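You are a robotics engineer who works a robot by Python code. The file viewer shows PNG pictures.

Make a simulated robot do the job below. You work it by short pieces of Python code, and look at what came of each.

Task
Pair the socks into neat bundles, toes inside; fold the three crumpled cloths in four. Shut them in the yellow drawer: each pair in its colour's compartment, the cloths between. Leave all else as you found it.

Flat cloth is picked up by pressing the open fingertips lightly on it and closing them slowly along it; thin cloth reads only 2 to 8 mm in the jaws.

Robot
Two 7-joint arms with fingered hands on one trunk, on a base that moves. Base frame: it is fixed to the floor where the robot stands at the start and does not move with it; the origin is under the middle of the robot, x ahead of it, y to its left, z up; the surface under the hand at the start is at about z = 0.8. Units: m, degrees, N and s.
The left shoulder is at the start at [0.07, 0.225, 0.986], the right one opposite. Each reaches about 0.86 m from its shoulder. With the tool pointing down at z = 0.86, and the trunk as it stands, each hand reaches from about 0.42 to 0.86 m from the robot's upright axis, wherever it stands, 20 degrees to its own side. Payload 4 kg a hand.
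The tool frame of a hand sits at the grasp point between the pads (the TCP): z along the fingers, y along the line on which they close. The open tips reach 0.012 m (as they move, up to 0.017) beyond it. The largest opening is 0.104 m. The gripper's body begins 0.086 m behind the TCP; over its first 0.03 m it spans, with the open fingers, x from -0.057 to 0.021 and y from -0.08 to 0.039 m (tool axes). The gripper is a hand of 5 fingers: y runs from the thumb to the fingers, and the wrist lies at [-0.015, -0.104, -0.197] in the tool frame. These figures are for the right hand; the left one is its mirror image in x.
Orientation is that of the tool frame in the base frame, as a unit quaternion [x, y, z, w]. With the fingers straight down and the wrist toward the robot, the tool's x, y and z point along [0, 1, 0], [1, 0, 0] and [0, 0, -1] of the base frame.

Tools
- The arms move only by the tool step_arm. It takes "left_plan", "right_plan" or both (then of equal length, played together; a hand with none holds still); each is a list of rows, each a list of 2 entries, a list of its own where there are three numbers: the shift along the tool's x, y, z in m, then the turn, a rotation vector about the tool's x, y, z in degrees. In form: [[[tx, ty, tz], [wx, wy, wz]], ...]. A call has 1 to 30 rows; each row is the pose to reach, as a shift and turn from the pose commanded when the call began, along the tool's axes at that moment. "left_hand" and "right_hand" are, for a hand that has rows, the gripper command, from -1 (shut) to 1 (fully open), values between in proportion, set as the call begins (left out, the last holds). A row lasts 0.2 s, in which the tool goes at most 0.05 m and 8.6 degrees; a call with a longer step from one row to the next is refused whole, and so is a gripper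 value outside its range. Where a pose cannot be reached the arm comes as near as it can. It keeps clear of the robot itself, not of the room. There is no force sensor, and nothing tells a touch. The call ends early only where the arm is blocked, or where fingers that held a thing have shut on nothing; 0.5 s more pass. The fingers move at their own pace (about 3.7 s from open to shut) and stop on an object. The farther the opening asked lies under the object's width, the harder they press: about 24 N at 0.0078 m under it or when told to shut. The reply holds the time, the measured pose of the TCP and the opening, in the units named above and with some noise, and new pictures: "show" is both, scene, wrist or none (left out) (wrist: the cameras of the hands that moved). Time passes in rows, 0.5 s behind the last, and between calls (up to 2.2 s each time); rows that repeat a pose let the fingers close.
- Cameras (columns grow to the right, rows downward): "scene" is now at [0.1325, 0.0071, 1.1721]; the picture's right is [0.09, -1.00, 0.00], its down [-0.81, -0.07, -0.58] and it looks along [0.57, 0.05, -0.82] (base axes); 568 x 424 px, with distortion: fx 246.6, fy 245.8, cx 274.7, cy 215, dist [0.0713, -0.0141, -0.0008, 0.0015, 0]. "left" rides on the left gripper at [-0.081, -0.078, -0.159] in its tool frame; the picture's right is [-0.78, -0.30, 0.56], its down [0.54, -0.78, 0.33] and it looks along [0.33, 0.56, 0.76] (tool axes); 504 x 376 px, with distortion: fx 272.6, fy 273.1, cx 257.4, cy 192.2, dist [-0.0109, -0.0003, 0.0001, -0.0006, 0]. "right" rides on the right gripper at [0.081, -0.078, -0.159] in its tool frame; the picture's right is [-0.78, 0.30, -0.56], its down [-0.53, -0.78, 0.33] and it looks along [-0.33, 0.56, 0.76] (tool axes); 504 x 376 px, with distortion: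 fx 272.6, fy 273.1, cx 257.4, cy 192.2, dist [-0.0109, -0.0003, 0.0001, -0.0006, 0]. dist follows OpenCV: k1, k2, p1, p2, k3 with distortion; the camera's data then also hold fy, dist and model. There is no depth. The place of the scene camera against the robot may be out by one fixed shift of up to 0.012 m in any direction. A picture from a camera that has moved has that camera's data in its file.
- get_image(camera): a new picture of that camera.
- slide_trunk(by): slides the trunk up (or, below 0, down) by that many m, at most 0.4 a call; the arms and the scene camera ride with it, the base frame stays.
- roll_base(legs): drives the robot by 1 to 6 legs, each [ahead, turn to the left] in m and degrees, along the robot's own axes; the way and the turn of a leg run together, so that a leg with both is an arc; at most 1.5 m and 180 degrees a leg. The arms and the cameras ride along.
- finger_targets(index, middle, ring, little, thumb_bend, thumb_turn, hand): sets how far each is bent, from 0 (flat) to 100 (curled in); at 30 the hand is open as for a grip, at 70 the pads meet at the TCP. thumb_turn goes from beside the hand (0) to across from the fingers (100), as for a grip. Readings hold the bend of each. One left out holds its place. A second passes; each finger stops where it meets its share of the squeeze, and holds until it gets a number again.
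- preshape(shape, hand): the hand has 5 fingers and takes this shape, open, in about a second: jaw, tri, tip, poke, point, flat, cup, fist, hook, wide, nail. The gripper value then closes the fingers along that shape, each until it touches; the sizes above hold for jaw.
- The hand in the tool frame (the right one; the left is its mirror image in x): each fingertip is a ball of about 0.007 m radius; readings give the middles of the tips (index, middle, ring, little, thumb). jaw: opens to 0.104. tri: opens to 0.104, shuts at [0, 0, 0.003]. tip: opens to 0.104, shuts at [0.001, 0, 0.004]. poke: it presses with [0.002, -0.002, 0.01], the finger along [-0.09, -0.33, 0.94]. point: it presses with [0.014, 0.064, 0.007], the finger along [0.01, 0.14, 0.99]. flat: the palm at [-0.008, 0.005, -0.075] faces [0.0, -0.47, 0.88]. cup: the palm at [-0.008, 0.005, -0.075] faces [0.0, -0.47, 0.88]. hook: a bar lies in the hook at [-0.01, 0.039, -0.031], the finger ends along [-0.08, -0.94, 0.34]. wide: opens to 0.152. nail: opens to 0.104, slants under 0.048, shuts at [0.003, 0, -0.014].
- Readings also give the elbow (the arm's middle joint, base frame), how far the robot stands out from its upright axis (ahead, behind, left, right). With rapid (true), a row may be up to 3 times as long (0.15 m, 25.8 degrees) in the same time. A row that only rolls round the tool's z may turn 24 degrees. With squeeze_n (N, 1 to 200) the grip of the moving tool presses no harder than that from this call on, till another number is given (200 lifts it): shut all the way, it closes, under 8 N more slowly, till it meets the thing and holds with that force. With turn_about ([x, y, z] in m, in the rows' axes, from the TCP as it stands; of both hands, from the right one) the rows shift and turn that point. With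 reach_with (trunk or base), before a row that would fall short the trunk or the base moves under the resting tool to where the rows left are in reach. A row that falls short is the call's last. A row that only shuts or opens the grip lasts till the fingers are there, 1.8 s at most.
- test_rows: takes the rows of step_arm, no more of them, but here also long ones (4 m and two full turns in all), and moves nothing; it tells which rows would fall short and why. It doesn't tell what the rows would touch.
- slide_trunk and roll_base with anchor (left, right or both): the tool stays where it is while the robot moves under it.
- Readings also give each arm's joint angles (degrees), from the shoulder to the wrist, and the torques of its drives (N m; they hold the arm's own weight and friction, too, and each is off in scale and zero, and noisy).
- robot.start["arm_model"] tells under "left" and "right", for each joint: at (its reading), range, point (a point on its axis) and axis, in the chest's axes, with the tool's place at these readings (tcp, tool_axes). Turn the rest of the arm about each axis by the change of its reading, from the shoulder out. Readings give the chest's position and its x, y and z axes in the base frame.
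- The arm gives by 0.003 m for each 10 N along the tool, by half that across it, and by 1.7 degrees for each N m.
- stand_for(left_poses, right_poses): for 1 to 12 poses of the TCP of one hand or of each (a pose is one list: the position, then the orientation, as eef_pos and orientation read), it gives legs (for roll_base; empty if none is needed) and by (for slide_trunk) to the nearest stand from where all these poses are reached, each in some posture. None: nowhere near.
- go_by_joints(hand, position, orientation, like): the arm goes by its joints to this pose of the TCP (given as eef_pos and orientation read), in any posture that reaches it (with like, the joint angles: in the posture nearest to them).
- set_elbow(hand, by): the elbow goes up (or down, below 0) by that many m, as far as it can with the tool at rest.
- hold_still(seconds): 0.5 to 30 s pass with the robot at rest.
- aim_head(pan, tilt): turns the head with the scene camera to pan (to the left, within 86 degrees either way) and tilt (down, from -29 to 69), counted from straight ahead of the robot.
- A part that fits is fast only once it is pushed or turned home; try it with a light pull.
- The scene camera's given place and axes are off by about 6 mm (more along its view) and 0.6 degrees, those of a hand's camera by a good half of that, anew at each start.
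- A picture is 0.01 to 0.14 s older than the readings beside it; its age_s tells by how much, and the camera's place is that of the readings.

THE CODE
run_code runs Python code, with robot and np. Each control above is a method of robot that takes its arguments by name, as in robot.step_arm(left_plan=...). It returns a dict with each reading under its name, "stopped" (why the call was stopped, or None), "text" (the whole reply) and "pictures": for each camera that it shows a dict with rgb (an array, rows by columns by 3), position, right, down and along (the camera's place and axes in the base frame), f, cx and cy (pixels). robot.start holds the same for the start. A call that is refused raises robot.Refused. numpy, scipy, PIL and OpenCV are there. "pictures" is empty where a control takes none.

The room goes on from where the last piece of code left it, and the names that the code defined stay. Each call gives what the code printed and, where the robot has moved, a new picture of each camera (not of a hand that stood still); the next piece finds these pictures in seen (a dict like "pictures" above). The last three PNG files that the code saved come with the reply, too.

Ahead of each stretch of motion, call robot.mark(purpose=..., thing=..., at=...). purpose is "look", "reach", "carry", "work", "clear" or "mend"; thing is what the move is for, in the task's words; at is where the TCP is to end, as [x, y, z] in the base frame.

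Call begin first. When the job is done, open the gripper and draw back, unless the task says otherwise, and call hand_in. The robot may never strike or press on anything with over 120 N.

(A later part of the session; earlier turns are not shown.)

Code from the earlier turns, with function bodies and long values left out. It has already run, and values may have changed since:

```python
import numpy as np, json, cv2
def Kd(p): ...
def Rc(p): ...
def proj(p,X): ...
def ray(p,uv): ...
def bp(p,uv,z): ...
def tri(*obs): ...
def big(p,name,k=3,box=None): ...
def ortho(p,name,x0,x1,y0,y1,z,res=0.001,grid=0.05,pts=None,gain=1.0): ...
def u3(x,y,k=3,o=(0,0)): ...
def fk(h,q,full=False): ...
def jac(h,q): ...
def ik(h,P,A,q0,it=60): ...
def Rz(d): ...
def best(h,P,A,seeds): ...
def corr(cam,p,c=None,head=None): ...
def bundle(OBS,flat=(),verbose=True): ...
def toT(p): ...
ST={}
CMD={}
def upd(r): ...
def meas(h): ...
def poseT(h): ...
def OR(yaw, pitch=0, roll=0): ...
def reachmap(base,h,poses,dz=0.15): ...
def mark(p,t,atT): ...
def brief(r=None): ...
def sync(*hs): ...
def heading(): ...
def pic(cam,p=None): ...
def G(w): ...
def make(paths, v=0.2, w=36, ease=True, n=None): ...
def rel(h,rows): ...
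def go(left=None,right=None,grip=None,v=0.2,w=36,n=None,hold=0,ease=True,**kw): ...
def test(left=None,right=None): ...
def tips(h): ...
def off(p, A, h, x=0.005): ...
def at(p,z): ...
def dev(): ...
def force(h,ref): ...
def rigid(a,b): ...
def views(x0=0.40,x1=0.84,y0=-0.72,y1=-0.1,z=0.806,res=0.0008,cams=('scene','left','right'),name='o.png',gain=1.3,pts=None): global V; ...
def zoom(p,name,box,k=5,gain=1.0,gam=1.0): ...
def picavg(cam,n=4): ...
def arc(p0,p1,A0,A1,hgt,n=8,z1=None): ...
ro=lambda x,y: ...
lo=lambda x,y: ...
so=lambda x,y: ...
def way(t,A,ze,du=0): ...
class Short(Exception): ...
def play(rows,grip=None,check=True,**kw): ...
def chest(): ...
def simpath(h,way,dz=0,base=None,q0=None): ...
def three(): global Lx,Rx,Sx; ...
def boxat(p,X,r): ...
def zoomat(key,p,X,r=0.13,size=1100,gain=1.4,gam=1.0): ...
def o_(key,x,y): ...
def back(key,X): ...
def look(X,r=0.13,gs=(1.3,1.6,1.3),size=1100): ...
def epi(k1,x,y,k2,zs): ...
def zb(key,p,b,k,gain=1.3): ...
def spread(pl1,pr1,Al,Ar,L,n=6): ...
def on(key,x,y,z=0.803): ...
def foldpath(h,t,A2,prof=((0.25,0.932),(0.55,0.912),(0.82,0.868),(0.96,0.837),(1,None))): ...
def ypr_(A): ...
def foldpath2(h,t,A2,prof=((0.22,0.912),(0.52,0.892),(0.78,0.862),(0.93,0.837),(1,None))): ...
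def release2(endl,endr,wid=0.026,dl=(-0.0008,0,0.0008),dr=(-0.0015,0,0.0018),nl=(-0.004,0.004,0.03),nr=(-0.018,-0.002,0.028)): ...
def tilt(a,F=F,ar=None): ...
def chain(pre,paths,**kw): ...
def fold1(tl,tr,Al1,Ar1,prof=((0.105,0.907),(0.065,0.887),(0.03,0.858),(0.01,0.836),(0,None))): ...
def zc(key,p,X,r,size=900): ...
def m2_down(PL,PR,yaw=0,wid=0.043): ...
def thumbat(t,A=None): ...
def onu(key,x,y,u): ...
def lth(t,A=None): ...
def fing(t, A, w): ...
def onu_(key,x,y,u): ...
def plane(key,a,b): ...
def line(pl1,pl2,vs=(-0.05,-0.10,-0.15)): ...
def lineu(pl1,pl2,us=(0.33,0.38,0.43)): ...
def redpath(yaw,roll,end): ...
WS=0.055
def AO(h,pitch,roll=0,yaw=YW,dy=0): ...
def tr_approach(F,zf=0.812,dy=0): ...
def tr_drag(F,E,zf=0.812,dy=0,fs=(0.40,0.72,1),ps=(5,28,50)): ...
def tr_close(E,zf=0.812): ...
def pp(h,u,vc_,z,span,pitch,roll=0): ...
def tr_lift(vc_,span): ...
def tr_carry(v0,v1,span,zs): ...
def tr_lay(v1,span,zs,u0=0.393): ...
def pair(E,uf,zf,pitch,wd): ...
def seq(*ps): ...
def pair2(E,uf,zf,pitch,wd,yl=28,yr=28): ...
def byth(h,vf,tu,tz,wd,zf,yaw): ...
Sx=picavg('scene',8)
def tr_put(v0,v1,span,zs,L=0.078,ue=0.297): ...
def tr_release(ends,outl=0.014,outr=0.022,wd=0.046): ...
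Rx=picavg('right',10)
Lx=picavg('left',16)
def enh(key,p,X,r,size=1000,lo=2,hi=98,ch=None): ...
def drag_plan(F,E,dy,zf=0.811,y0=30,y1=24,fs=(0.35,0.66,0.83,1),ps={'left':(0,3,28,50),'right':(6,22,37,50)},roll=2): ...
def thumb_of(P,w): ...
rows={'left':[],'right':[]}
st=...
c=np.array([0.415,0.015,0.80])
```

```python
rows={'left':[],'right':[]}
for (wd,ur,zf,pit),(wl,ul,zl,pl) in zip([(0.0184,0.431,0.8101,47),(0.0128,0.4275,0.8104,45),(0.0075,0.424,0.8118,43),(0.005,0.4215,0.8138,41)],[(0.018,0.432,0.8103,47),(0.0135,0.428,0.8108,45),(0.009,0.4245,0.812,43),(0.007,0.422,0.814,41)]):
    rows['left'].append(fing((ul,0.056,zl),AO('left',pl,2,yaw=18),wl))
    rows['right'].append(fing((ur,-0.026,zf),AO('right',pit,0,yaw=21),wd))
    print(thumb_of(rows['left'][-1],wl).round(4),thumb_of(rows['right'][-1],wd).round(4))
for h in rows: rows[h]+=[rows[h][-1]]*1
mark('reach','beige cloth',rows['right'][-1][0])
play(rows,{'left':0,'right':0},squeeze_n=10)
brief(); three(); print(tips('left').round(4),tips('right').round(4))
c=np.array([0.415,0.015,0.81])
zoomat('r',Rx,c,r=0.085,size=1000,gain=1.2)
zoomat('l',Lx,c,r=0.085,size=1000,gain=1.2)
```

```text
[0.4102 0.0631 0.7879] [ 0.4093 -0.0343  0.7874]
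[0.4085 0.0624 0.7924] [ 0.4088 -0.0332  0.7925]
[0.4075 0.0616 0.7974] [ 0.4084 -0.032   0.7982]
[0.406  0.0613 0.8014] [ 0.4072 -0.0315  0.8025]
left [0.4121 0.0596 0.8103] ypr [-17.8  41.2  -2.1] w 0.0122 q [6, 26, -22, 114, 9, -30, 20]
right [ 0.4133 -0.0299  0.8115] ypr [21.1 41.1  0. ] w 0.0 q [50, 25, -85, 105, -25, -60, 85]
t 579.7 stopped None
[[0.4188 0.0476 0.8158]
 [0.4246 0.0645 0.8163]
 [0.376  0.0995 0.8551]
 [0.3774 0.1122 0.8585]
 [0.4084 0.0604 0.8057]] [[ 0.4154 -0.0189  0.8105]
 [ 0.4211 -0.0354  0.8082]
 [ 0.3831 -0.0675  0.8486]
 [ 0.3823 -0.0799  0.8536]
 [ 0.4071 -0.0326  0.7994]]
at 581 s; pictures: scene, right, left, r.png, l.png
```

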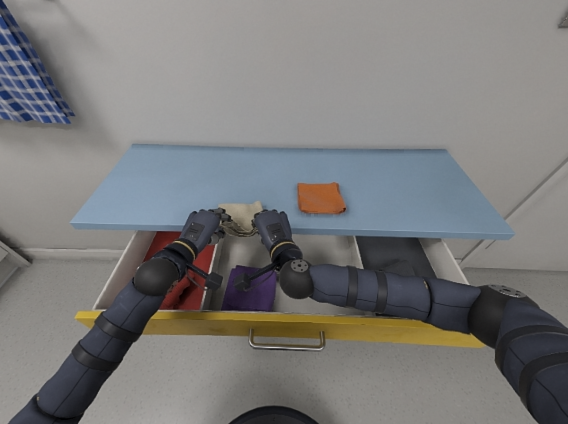

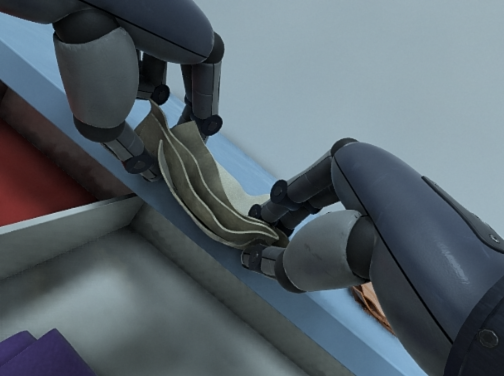

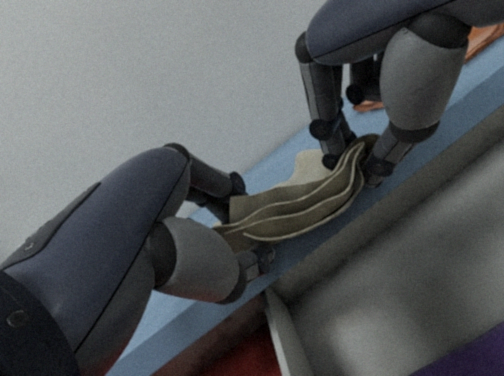

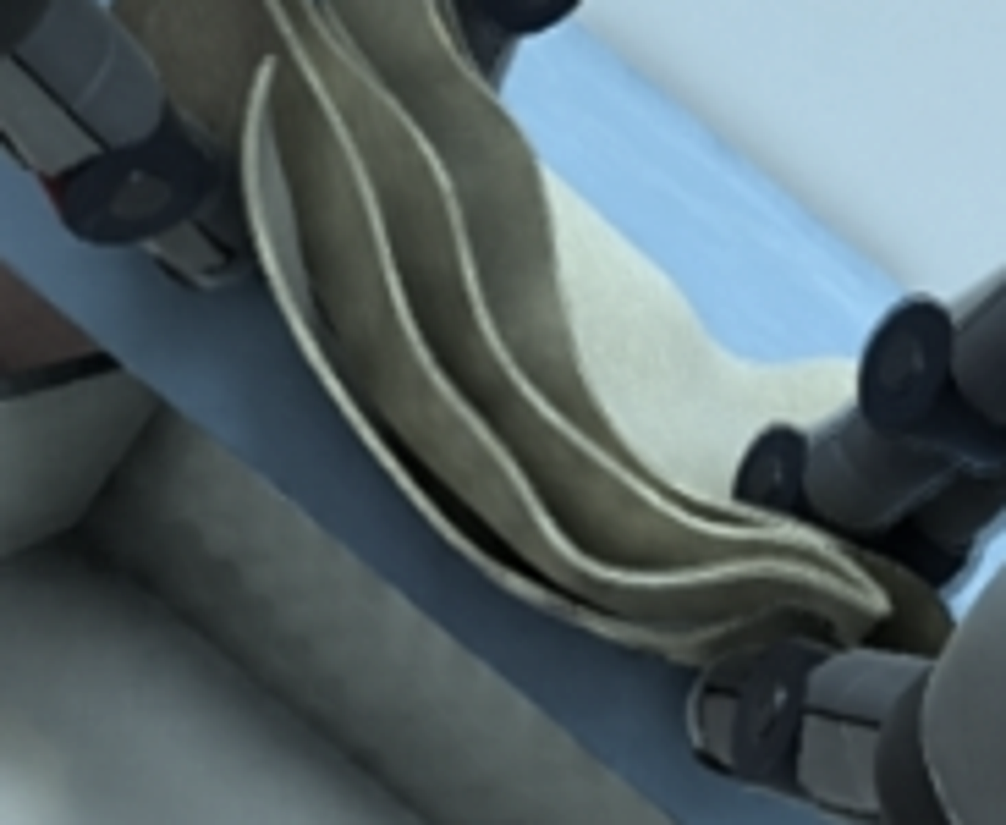

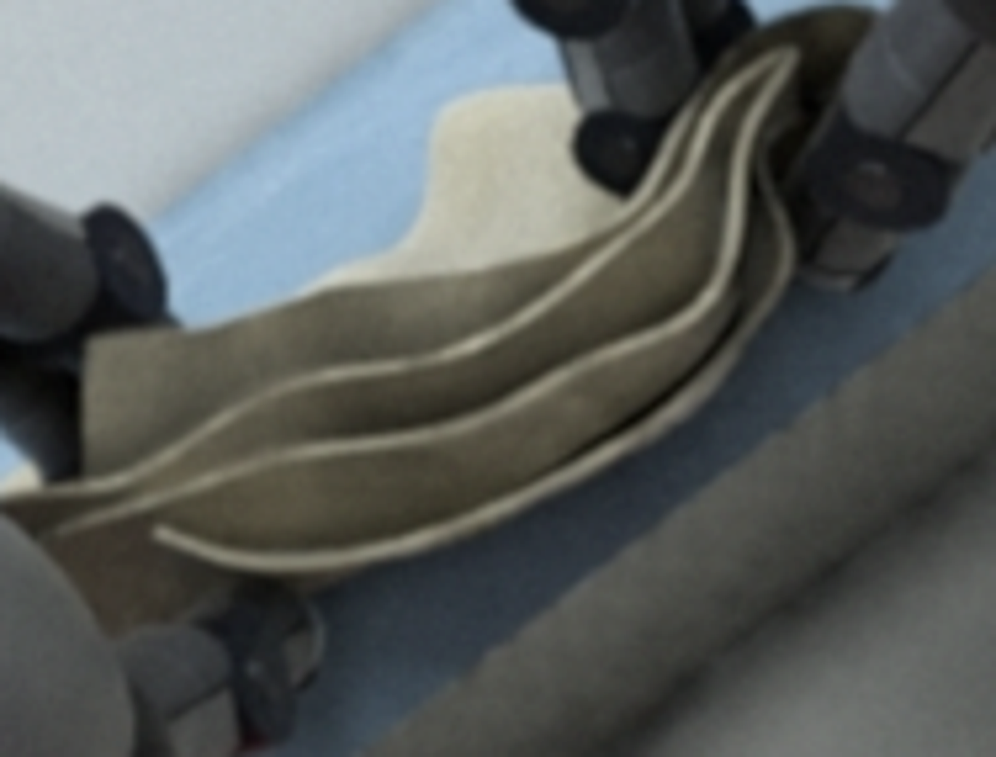

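```python
def pp(h,u,vc_,z,span,pitch,roll=0,yaw=22):
    A=AO(h,pitch,roll,yaw=yaw); s=1 if h=='left' else -1
    return (np.array([u,vc_+s*span/2,z])-A[:,2]*0.0035,A)
v0,span=0.015,0.088
P={h:[pp(h,0.402,v0,0.85,span,41,3,20),pp(h,0.378,v0-0.008,0.915,span,34,7)] for h in('left','right')}
mark('carry','beige cloth',P['right'][-1][0])
go(**P,v=0.13,w=30)
brief(); three(); print(tips('left').round(4),tips('right').round(4))
c=(CMD['left'][0]+CMD['right'][0])/2
zoomat('r',Rx,c+[0.03,0,-0.04],r=0.12,size=1000,gain=1.3)
zoomat('l',Lx,c+[0.03,0,-0.04],r=0.12,size=1000,gain=1.3)
zoomat('s',Sx,c+[0.03,0,-0.04],r=0.15,size=1000,gain=1.2)
```

```text
left [0.3765 0.0526 0.9171] ypr [-22.2  34.   -6.7] w 0.0099 q [20, 38, -22, 128, 31, -53, 24]
right [ 0.377  -0.0382  0.9174] ypr [21.9 34.1  7. ] w 0.0 q [62, 31, -79, 122, 3, -66, 77]
t 582.2 stopped None
[[0.3824 0.0399 0.9219]
 [0.3899 0.0562 0.9194]
 [0.3523 0.0971 0.9655]
 [0.3557 0.1095 0.9683]
 [0.3723 0.0539 0.913 ]] [[ 0.3769 -0.0268  0.9176]
 [ 0.3859 -0.0434  0.9122]
 [ 0.354  -0.0825  0.9668]
 [ 0.355  -0.0948  0.9701]
 [ 0.37   -0.0398  0.908 ]]
at 584 s; pictures: scene, right, left, r.png, l.png, s.png
```

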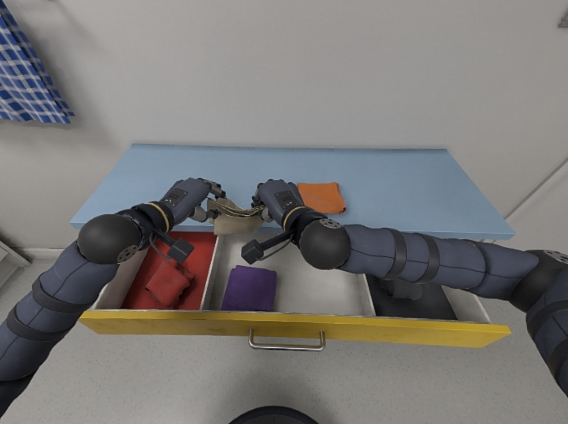

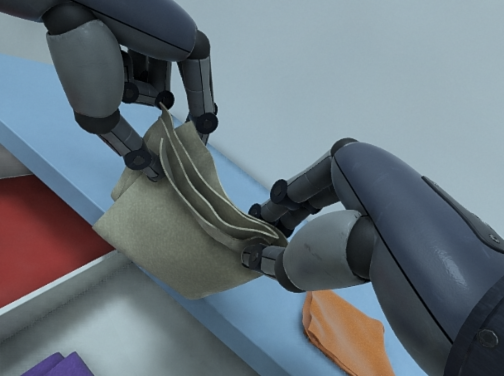

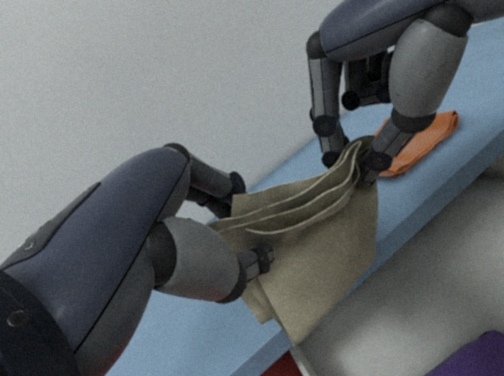

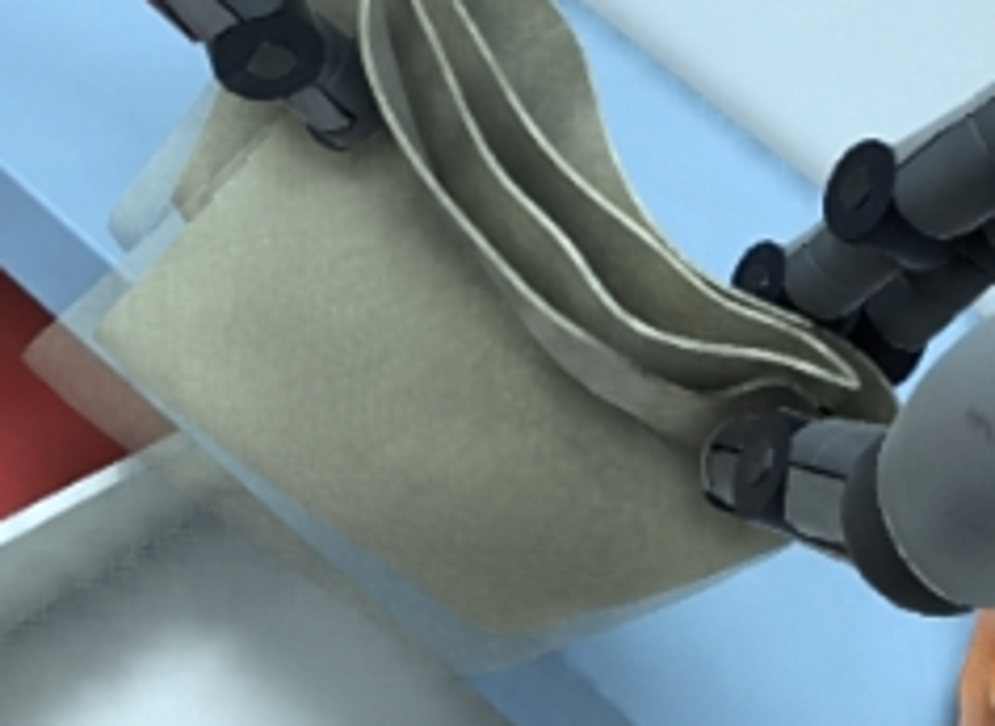

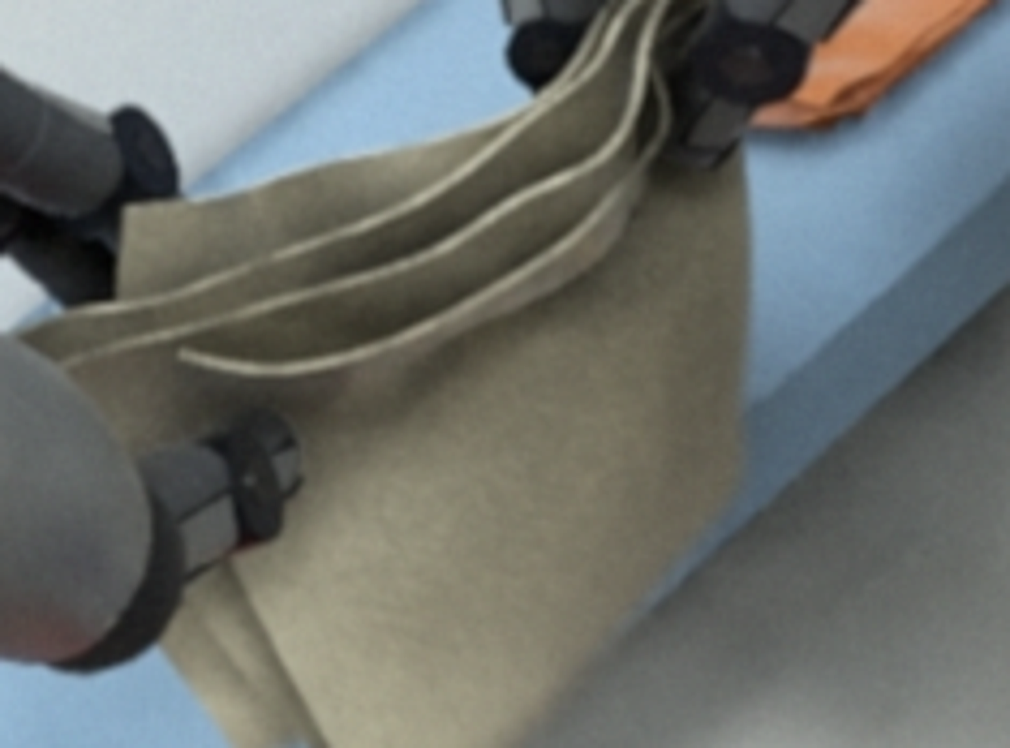

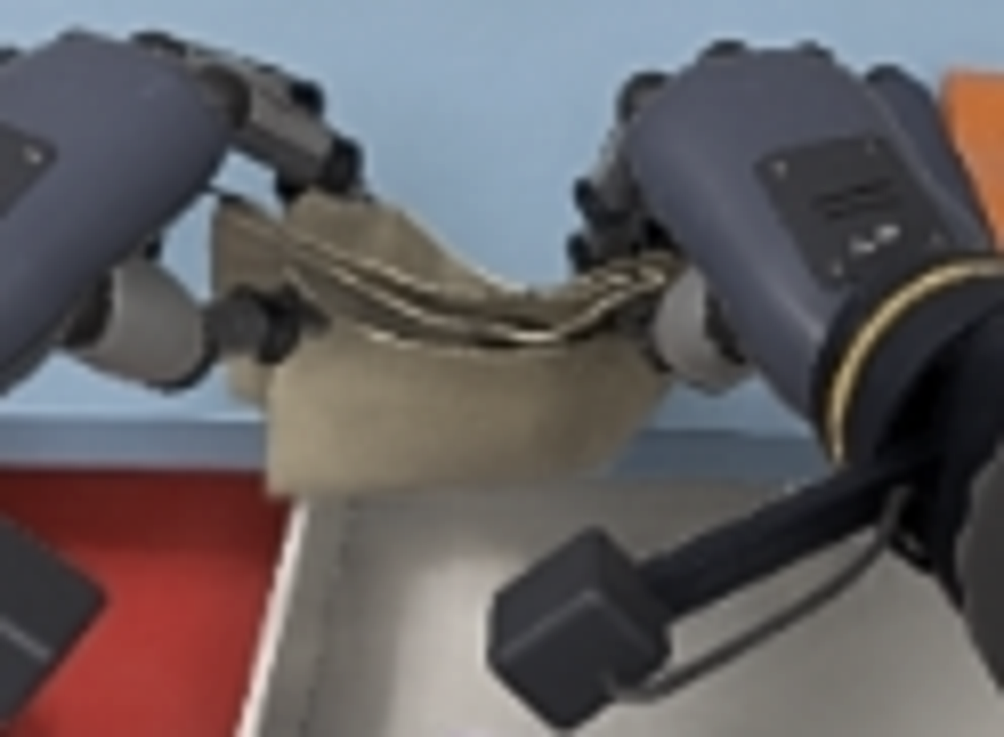

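```python
Rx,Lx,Sx=pic('right'),pic('left'),pic('scene')
c=(CMD['left'][0]+CMD['right'][0])/2
zoomat('r',Rx,c+[0.01,0.01,-0.06],r=0.14,size=1000,gain=1.3)
zoomat('l',Lx,c+[0.01,0.01,-0.06],r=0.16,size=1000,gain=1.3)
zoomat('s',Sx,c+[0.01,0.01,-0.06],r=0.15,size=1000,gain=1.2)
```

```text
at 584 s; pictures: r.png, l.png, s.png
```

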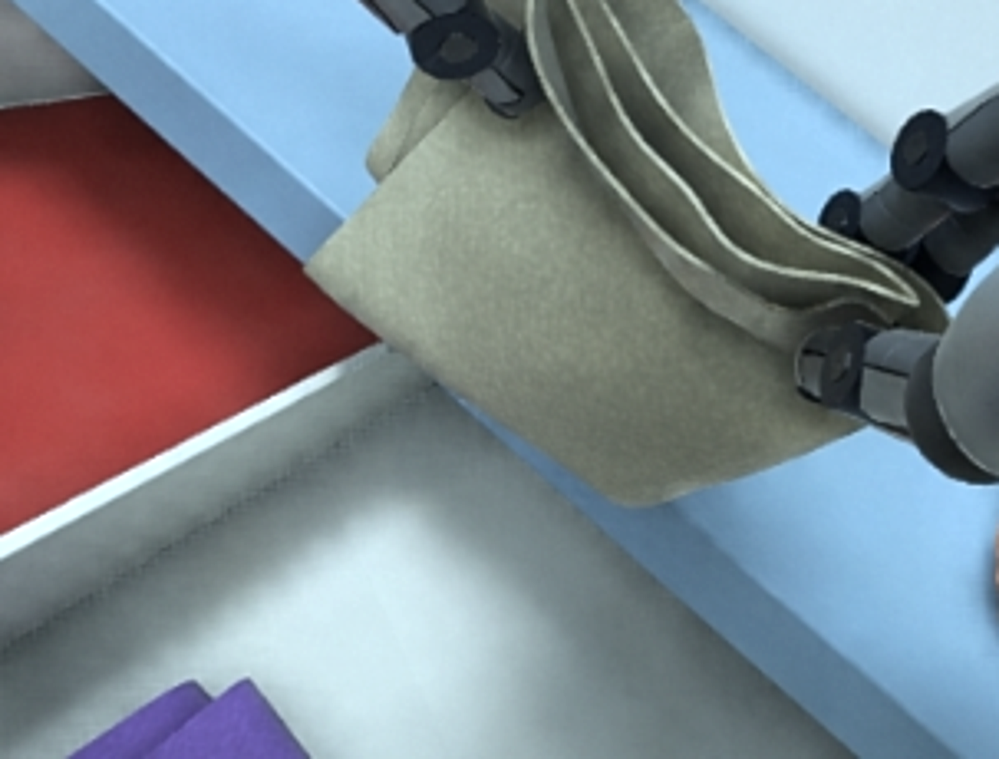

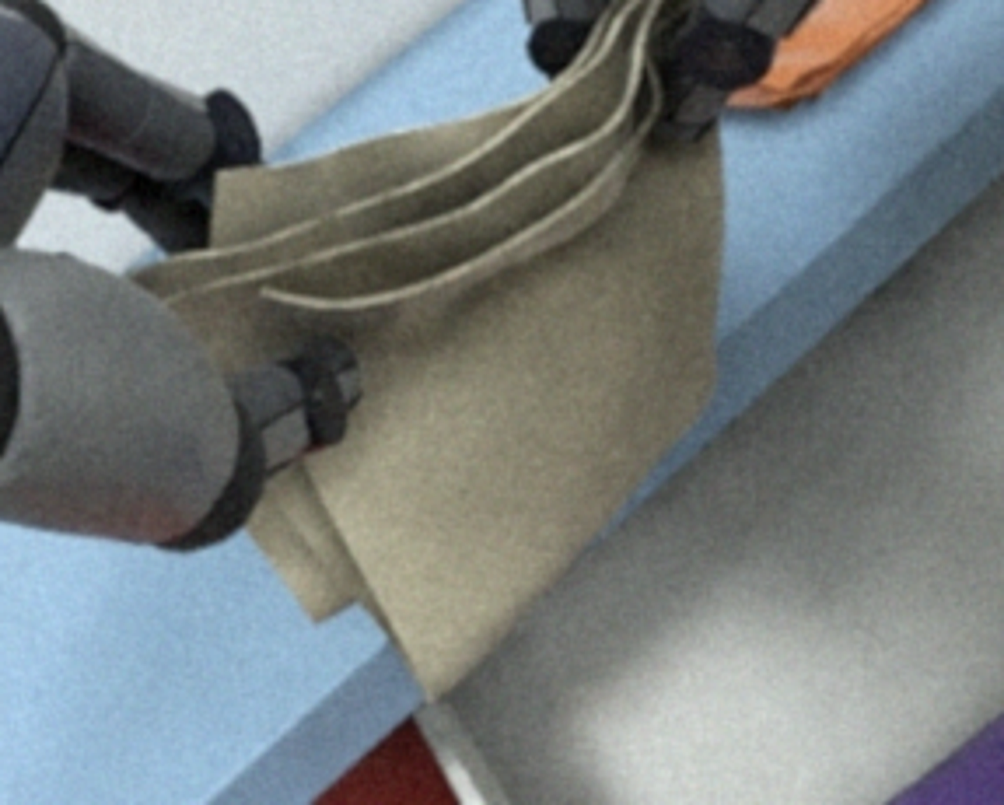

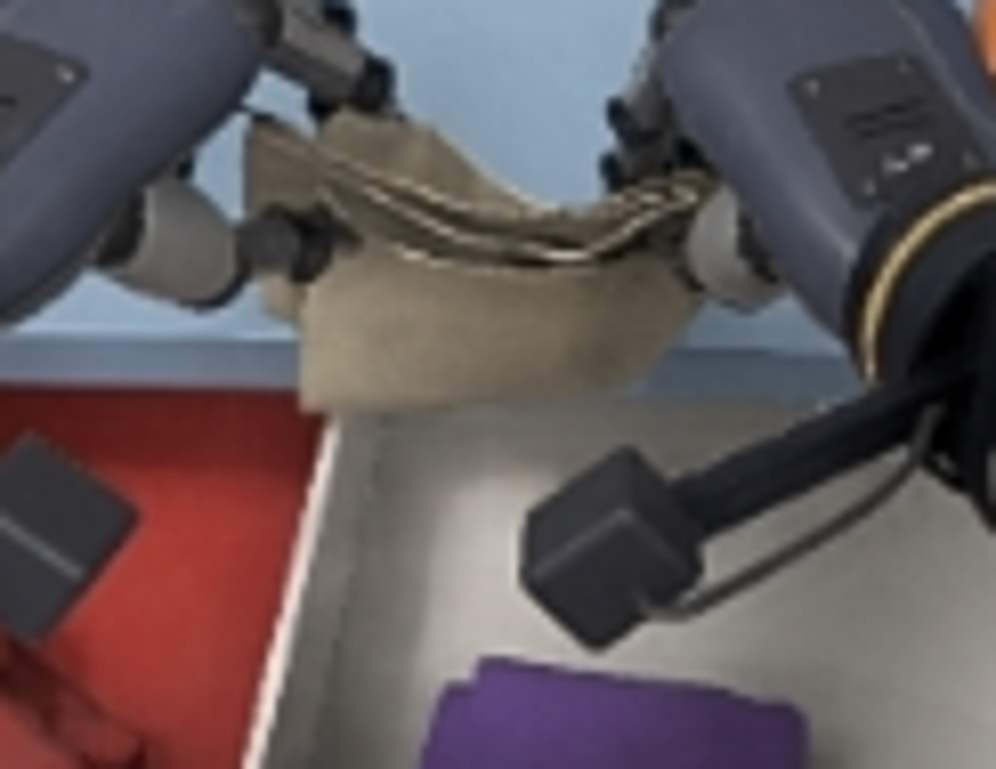

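```python
print('LL',tri(o_('r',305,268),o_('l',430,700),o_('s',303,410)))
print('LL2',tri(o_('r',367,165),o_('l',317,622)))
print('LR',tri(o_('r',635,505),o_('l',712,385),o_('s',625,385)))
def tr_put(v0,v1,span,zs,L=0.10,ue=0.288,u0=0.392):
    zc_=zs+L; d=u0-0.004-ue
    pts=[(0.378,v0+(v1-v0)*0.5,0.903,34,7),(u0-0.006,v0+(v1-v0)*0.95,zc_+0.075,35,8),(u0,v1,zc_+0.036,36,8),(u0-0.004,v1,zc_+0.009,34,8),
         (ue+d*0.68,v1,zs+L*0.86,30,8),(ue+d*0.36,v1,zs+L*0.60,23,9),(ue+0.008,v1,zs+0.031,16,10),(ue,v1,zs+0.021,14,10)]
    return {h:[pp(h,u,vv,z,span,p_,r_) for u,vv,z,p_,r_ in pts] for h in('left','right')}
P=tr_put(0.007,-0.192,span,0.678,ue=0.297)
rows=make(P,0.14,26); print(len(rows['left']))
print(robot.test_rows(**{h+'_plan':rel(h,rows[h]) for h in rows})['text'])
```

```text
LL (array([0.3754, 0.0813, 0.8275]), [0.0006, 0.0007, 0.0001])
LL2 (array([0.396 , 0.0922, 0.848 ]), [0.001, 0.001])
LR (array([ 0.3867, -0.0208,  0.8298]), [0.004, 0.0006, 0.0035])
16
every row is in reach
left fingertips at the last pose, as now bent (base frame): [[0.333, -0.081, 0.703], [0.336, -0.064, 0.7], [0.309, -0.032, 0.759], [0.311, -0.02, 0.761], [0.318, -0.071, 0.699]]
right fingertips at the last pose, as now bent (base frame): [[0.343, -0.147, 0.701], [0.354, -0.161, 0.695], [0.352, -0.198, 0.76], [0.358, -0.209, 0.762], [0.338, -0.163, 0.695]]
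at 584 s; pictures: scene
```

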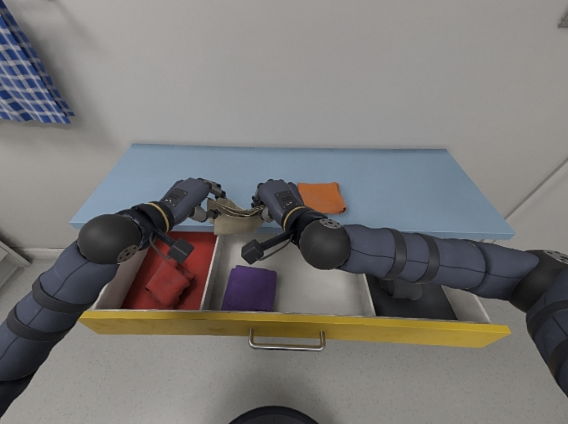

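```python
def put_pts(v0,v1,zs,L,ue=0.29):
    zc_=zs+L; k=(L-0.021)/0.067
    A_=[(0.382,v0+(v1-v0)*0.5,0.903,34,7),(0.39,v0+(v1-v0)*0.95,zc_+0.078,36,8),(0.395,v1,zc_+0.036,36,8),(0.394,v1,zc_+0.005,33,8),(0.368,v1,zc_-0.004*k,28,8),(0.342,v1,zc_-0.017*k,23,9)]
    B_=[(0.316,v1,zc_-0.037*k,18,9),(ue+0.007,v1,zs+0.03,15,10),(ue,v1,zs+0.0225,14,10)]
    return A_,B_
def topaths(pts,span): return {h:[pp(h,u,vv,z,span,p_,r_) for u,vv,z,p_,r_ in pts] for h in('left','right')}
A_,B_=put_pts(0.007,-0.192,0.678,0.088)
P=topaths(A_,span)
mark('carry','beige cloth',topaths(B_,span)['right'][-1][0])
r1=make(topaths(A_[:4],span),0.15,26); rows=chain(r1,topaths(A_[4:],span),v=0.08,w=22)
for x in rows['right']: print(x[0].round(3),end=' ')
play(rows)
brief(); Rx,Lx,Sx=pic('right'),picavg('left',4),pic('scene')
c=(CMD['left'][0]+CMD['right'][0])/2
zoomat('r',Rx,c+[0.02,0.01,-0.04],r=0.12,size=1000,gain=1.4)
zoomat('l',Lx,c+[0.02,0.01,-0.04],r=0.13,size=1000,gain=1.4)
zoomat('s',Sx,c+[0.02,0.01,-0.04],r=0.15,size=1000,gain=1.2)
```

```text
[ 0.377 -0.055  0.918] [ 0.378 -0.084  0.915] [ 0.379 -0.111  0.911] [ 0.38  -0.138  0.906] [ 0.382 -0.165  0.897] [ 0.384 -0.193  0.882] [ 0.386 -0.215  0.863] [ 0.389 -0.229  0.843] [ 0.393 -0.236  0.815] [ 0.393 -0.237  0.787] [ 0.392 -0.237  0.774] [ 0.385 -0.237  0.772] [ 0.372 -0.237  0.767] [ 0.359 -0.237  0.762] [ 0.346 -0.237  0.755] [ 0.341 -0.237  0.752] left [ 0.341  -0.1467  0.7512] ypr [-22.1  23.1  -8.6] w 0.0099 q [16, 10, -48, 108, -4, -54, 34]
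right [ 0.3419 -0.237   0.7519] ypr [22.  23.3  8.9] w 0.0 q [43, 63, -80, 119, -7, -31, 84]
t 588.0 stopped None
at 588 s; pictures: scene, right, left, r.png, l.png, s.png
```

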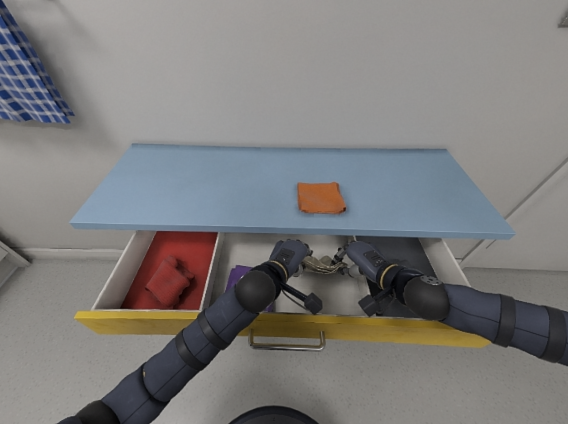

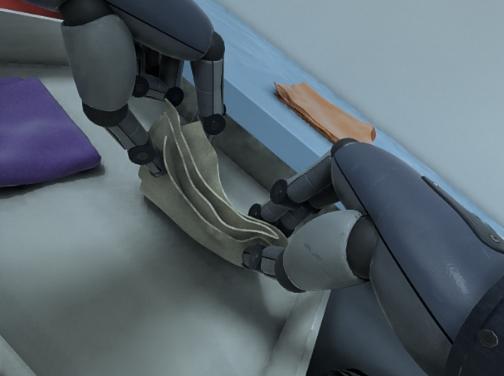

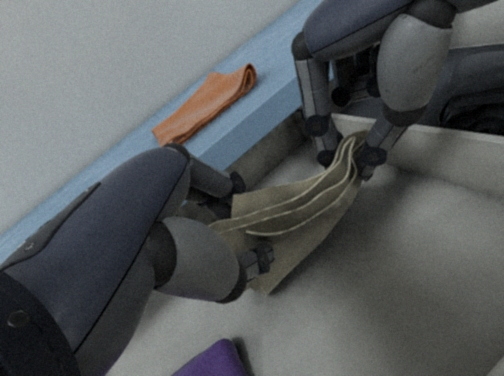

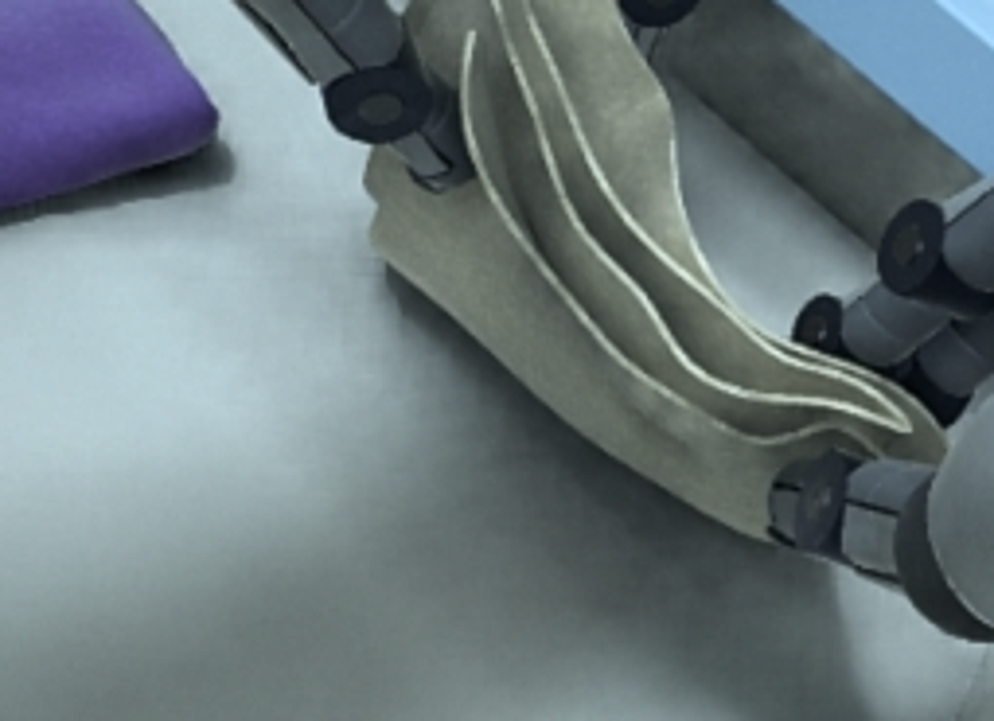

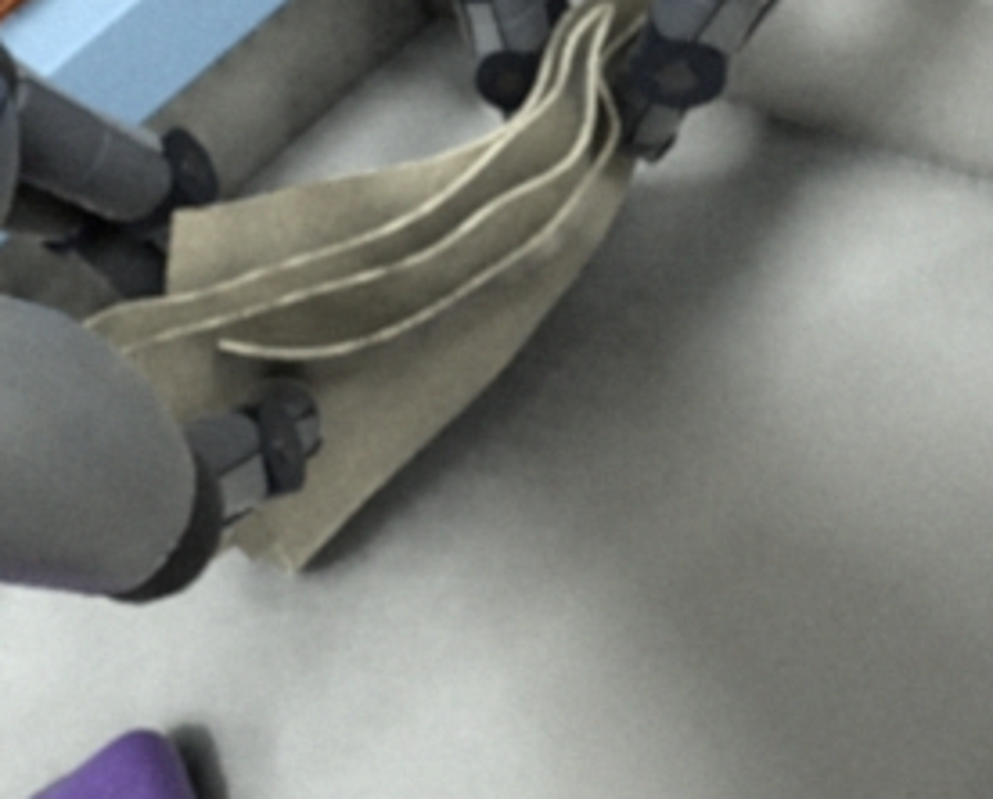

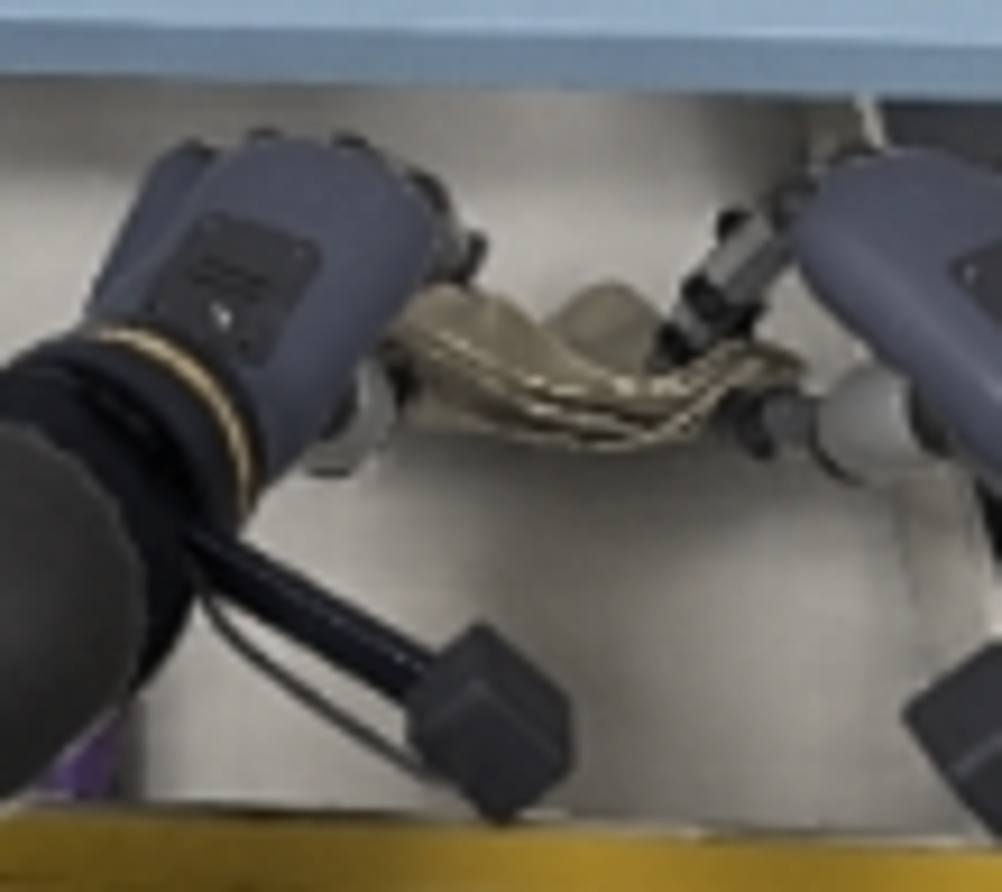

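```python
X,e=tri(o_('r',372,248),o_('l',297,572)); print('LL',X,e, 'RR',on('s',610,285,0.685).round(3))
assert X[0]>0.36
go(**topaths(B_,span),v=0.08,w=22)
brief(); Rx,Lx,Sx=pic('right'),picavg('left',4),pic('scene')
c=(CMD['left'][0]+CMD['right'][0])/2
zoomat('r',Rx,c+[0.03,0.01,-0.0],r=0.12,size=1000,gain=1.4)
zoomat('l',Lx,c+[0.03,0.01,-0.0],r=0.13,size=1000,gain=1.4)
zoomat('s',Sx,c+[0.03,0.01,-0.0],r=0.15,size=1000,gain=1.2)
```

```text
LL [ 0.3645 -0.1222  0.683 ] [0.001, 0.001] RR [ 0.417 -0.224  0.685]
left [ 0.2898 -0.1473  0.7031] ypr [-21.9  14.  -10.1] w 0.0099 q [11, 11, -50, 108, -2, -58, 35]
right [ 0.2909 -0.2373  0.7036] ypr [22.1 14.1  9.9] w 0.0 q [41, 63, -85, 120, -2, -34, 81]
t 589.7 stopped None
at 590 s; pictures: scene, right, left, r.png, l.png, s.png
```

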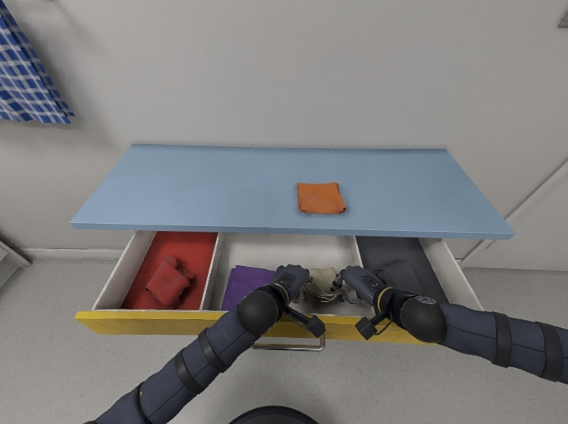

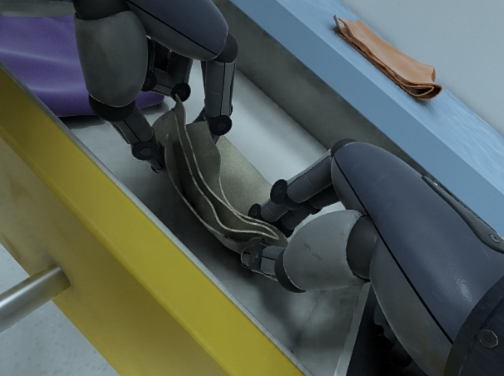

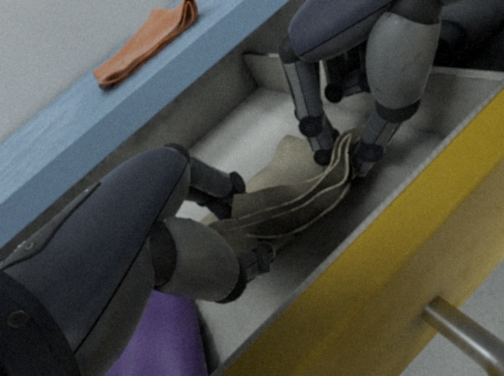

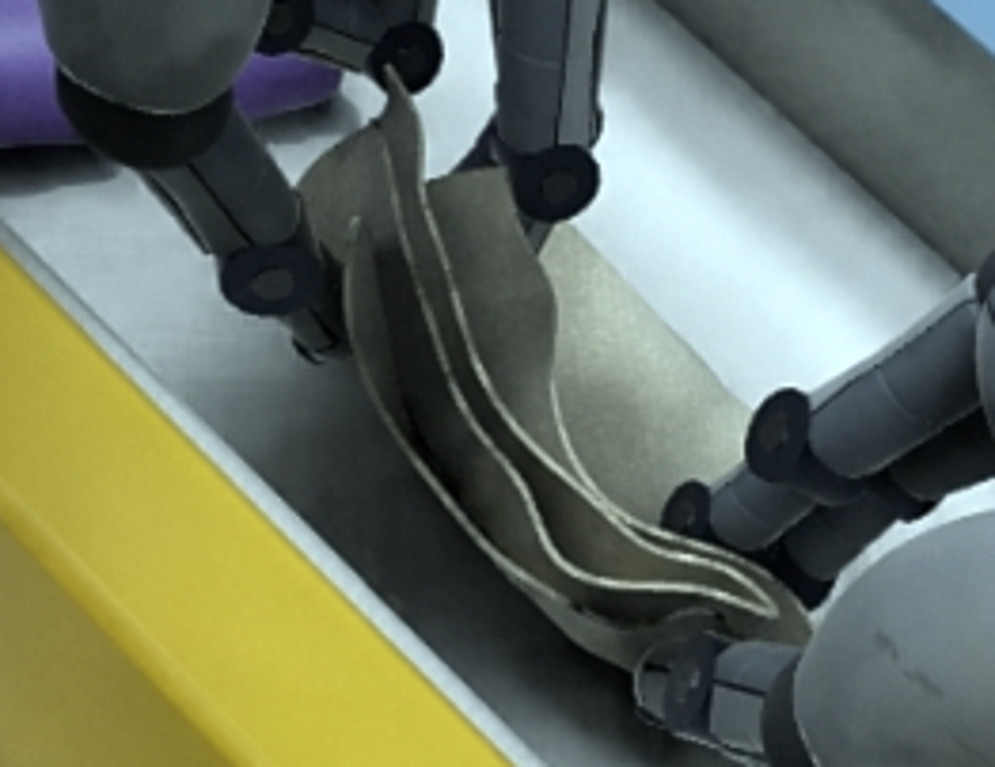

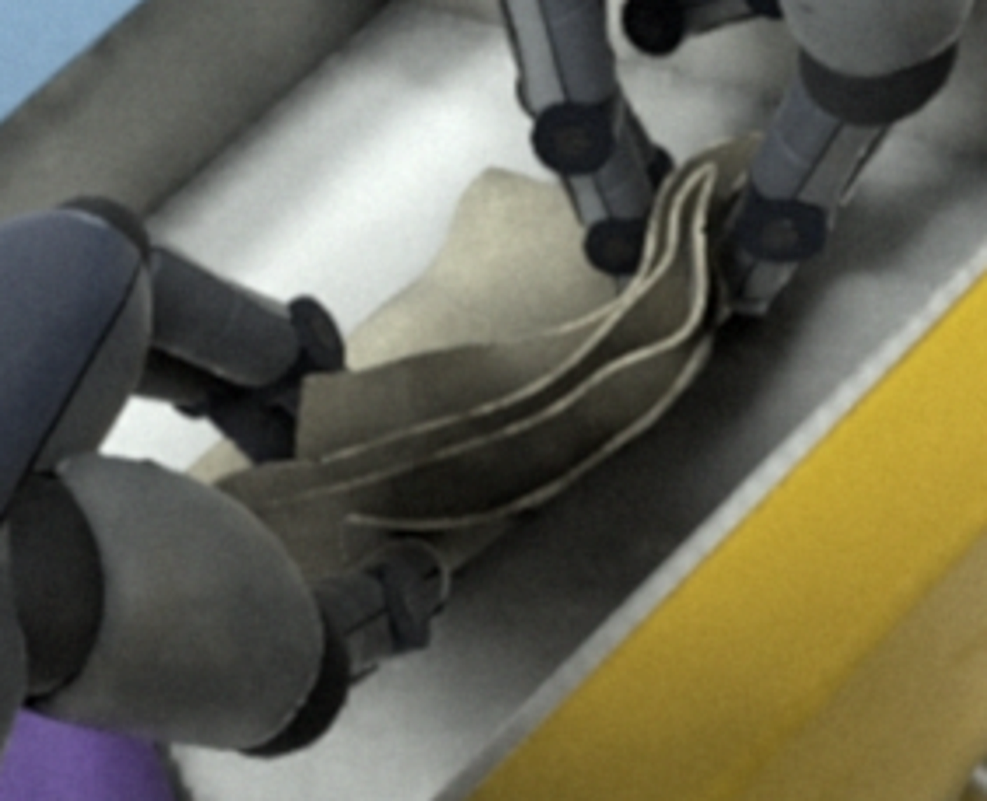

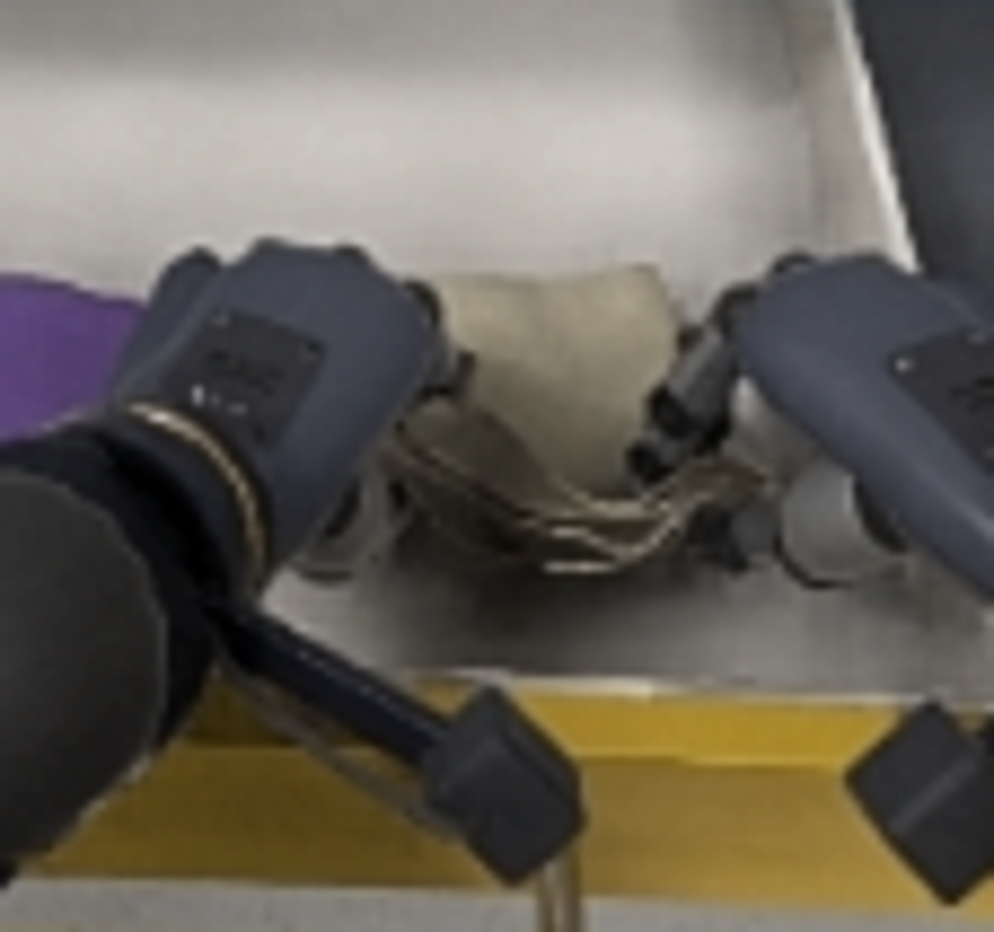

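```python
def tr_release(ends,outl=0.028,outr=0.018,back_=0.005):
    pre={}; P={}
    for h,s,o in(('left',1,outl),('right',-1,outr)):
        p,A=CMD[h]
        pre[h]=[(p+np.array([-back_*k/6,s*o*0.45*max(0,k-1.5)/4.5,0.0007*k]),AO(h,14-0.6*k,10,yaw=22+0.6*k)) for k in range(1,7)]
        q=pre[h][-1][0]
        P[h]=[(q+[-0.001,s*o*0.5,0.016],AO(h,9,10,yaw=27)),(q+[0.002,s*o*0.6,0.055],AO(h,9,8,yaw=28))]+ends[h]
    return chain(pre,P,v=0.17,w=30)
ends={'left':[(np.array([0.335,-0.125,0.835]),AO('left',8,3))],'right':[(np.array([0.335,-0.262,0.835]),AO('right',8,3))]}
rows=tr_release(ends)
for h in rows: print(h,[x[0].round(3).tolist() for x in rows[h]])
mark('clear','beige cloth',rows['right'][-1][0])
play(rows,{'left':WS,'right':WS})
brief(); three(); Rx=picavg('right',4)
c=np.array([0.31,-0.18,0.685])
zoomat('r',Rx,c,r=0.13,size=1000,gain=1.3)
zoomat('l',Lx,c,r=0.13,size=1000,gain=1.3)
zoomat('s',Sx,c,r=0.15,size=1000,gain=1.2)
```

```text
left [[0.289, -0.147, 0.705], [0.288, -0.146, 0.705], [0.287, -0.143, 0.706], [0.286, -0.14, 0.707], [0.285, -0.137, 0.707], [0.284, -0.135, 0.708], [0.284, -0.122, 0.72], [0.285, -0.118, 0.748], [0.29, -0.118, 0.776], [0.303, -0.119, 0.802], [0.324, -0.123, 0.825], [0.335, -0.125, 0.835]]
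right [[0.289, -0.237, 0.705], [0.288, -0.238, 0.705], [0.287, -0.24, 0.706], [0.286, -0.241, 0.707], [0.285, -0.243, 0.707], [0.284, -0.245, 0.708], [0.284, -0.253, 0.72], [0.285, -0.255, 0.748], [0.29, -0.257, 0.776], [0.303, -0.259, 0.802], [0.324, -0.261, 0.825], [0.335, -0.262, 0.835]]
left [ 0.336  -0.1246  0.835 ] ypr [-28.1   7.9  -3. ] w 0.0544 q [38, 13, -52, 114, 20, -84, 34]
right [ 0.3362 -0.2621  0.8354] ypr [27.9  8.2  2.9] w 0.055 q [75, 68, -92, 126, 45, -44, 50]
t 592.6 stopped None
at 593 s; pictures: scene, right, left, r.png, l.png, s.png
```

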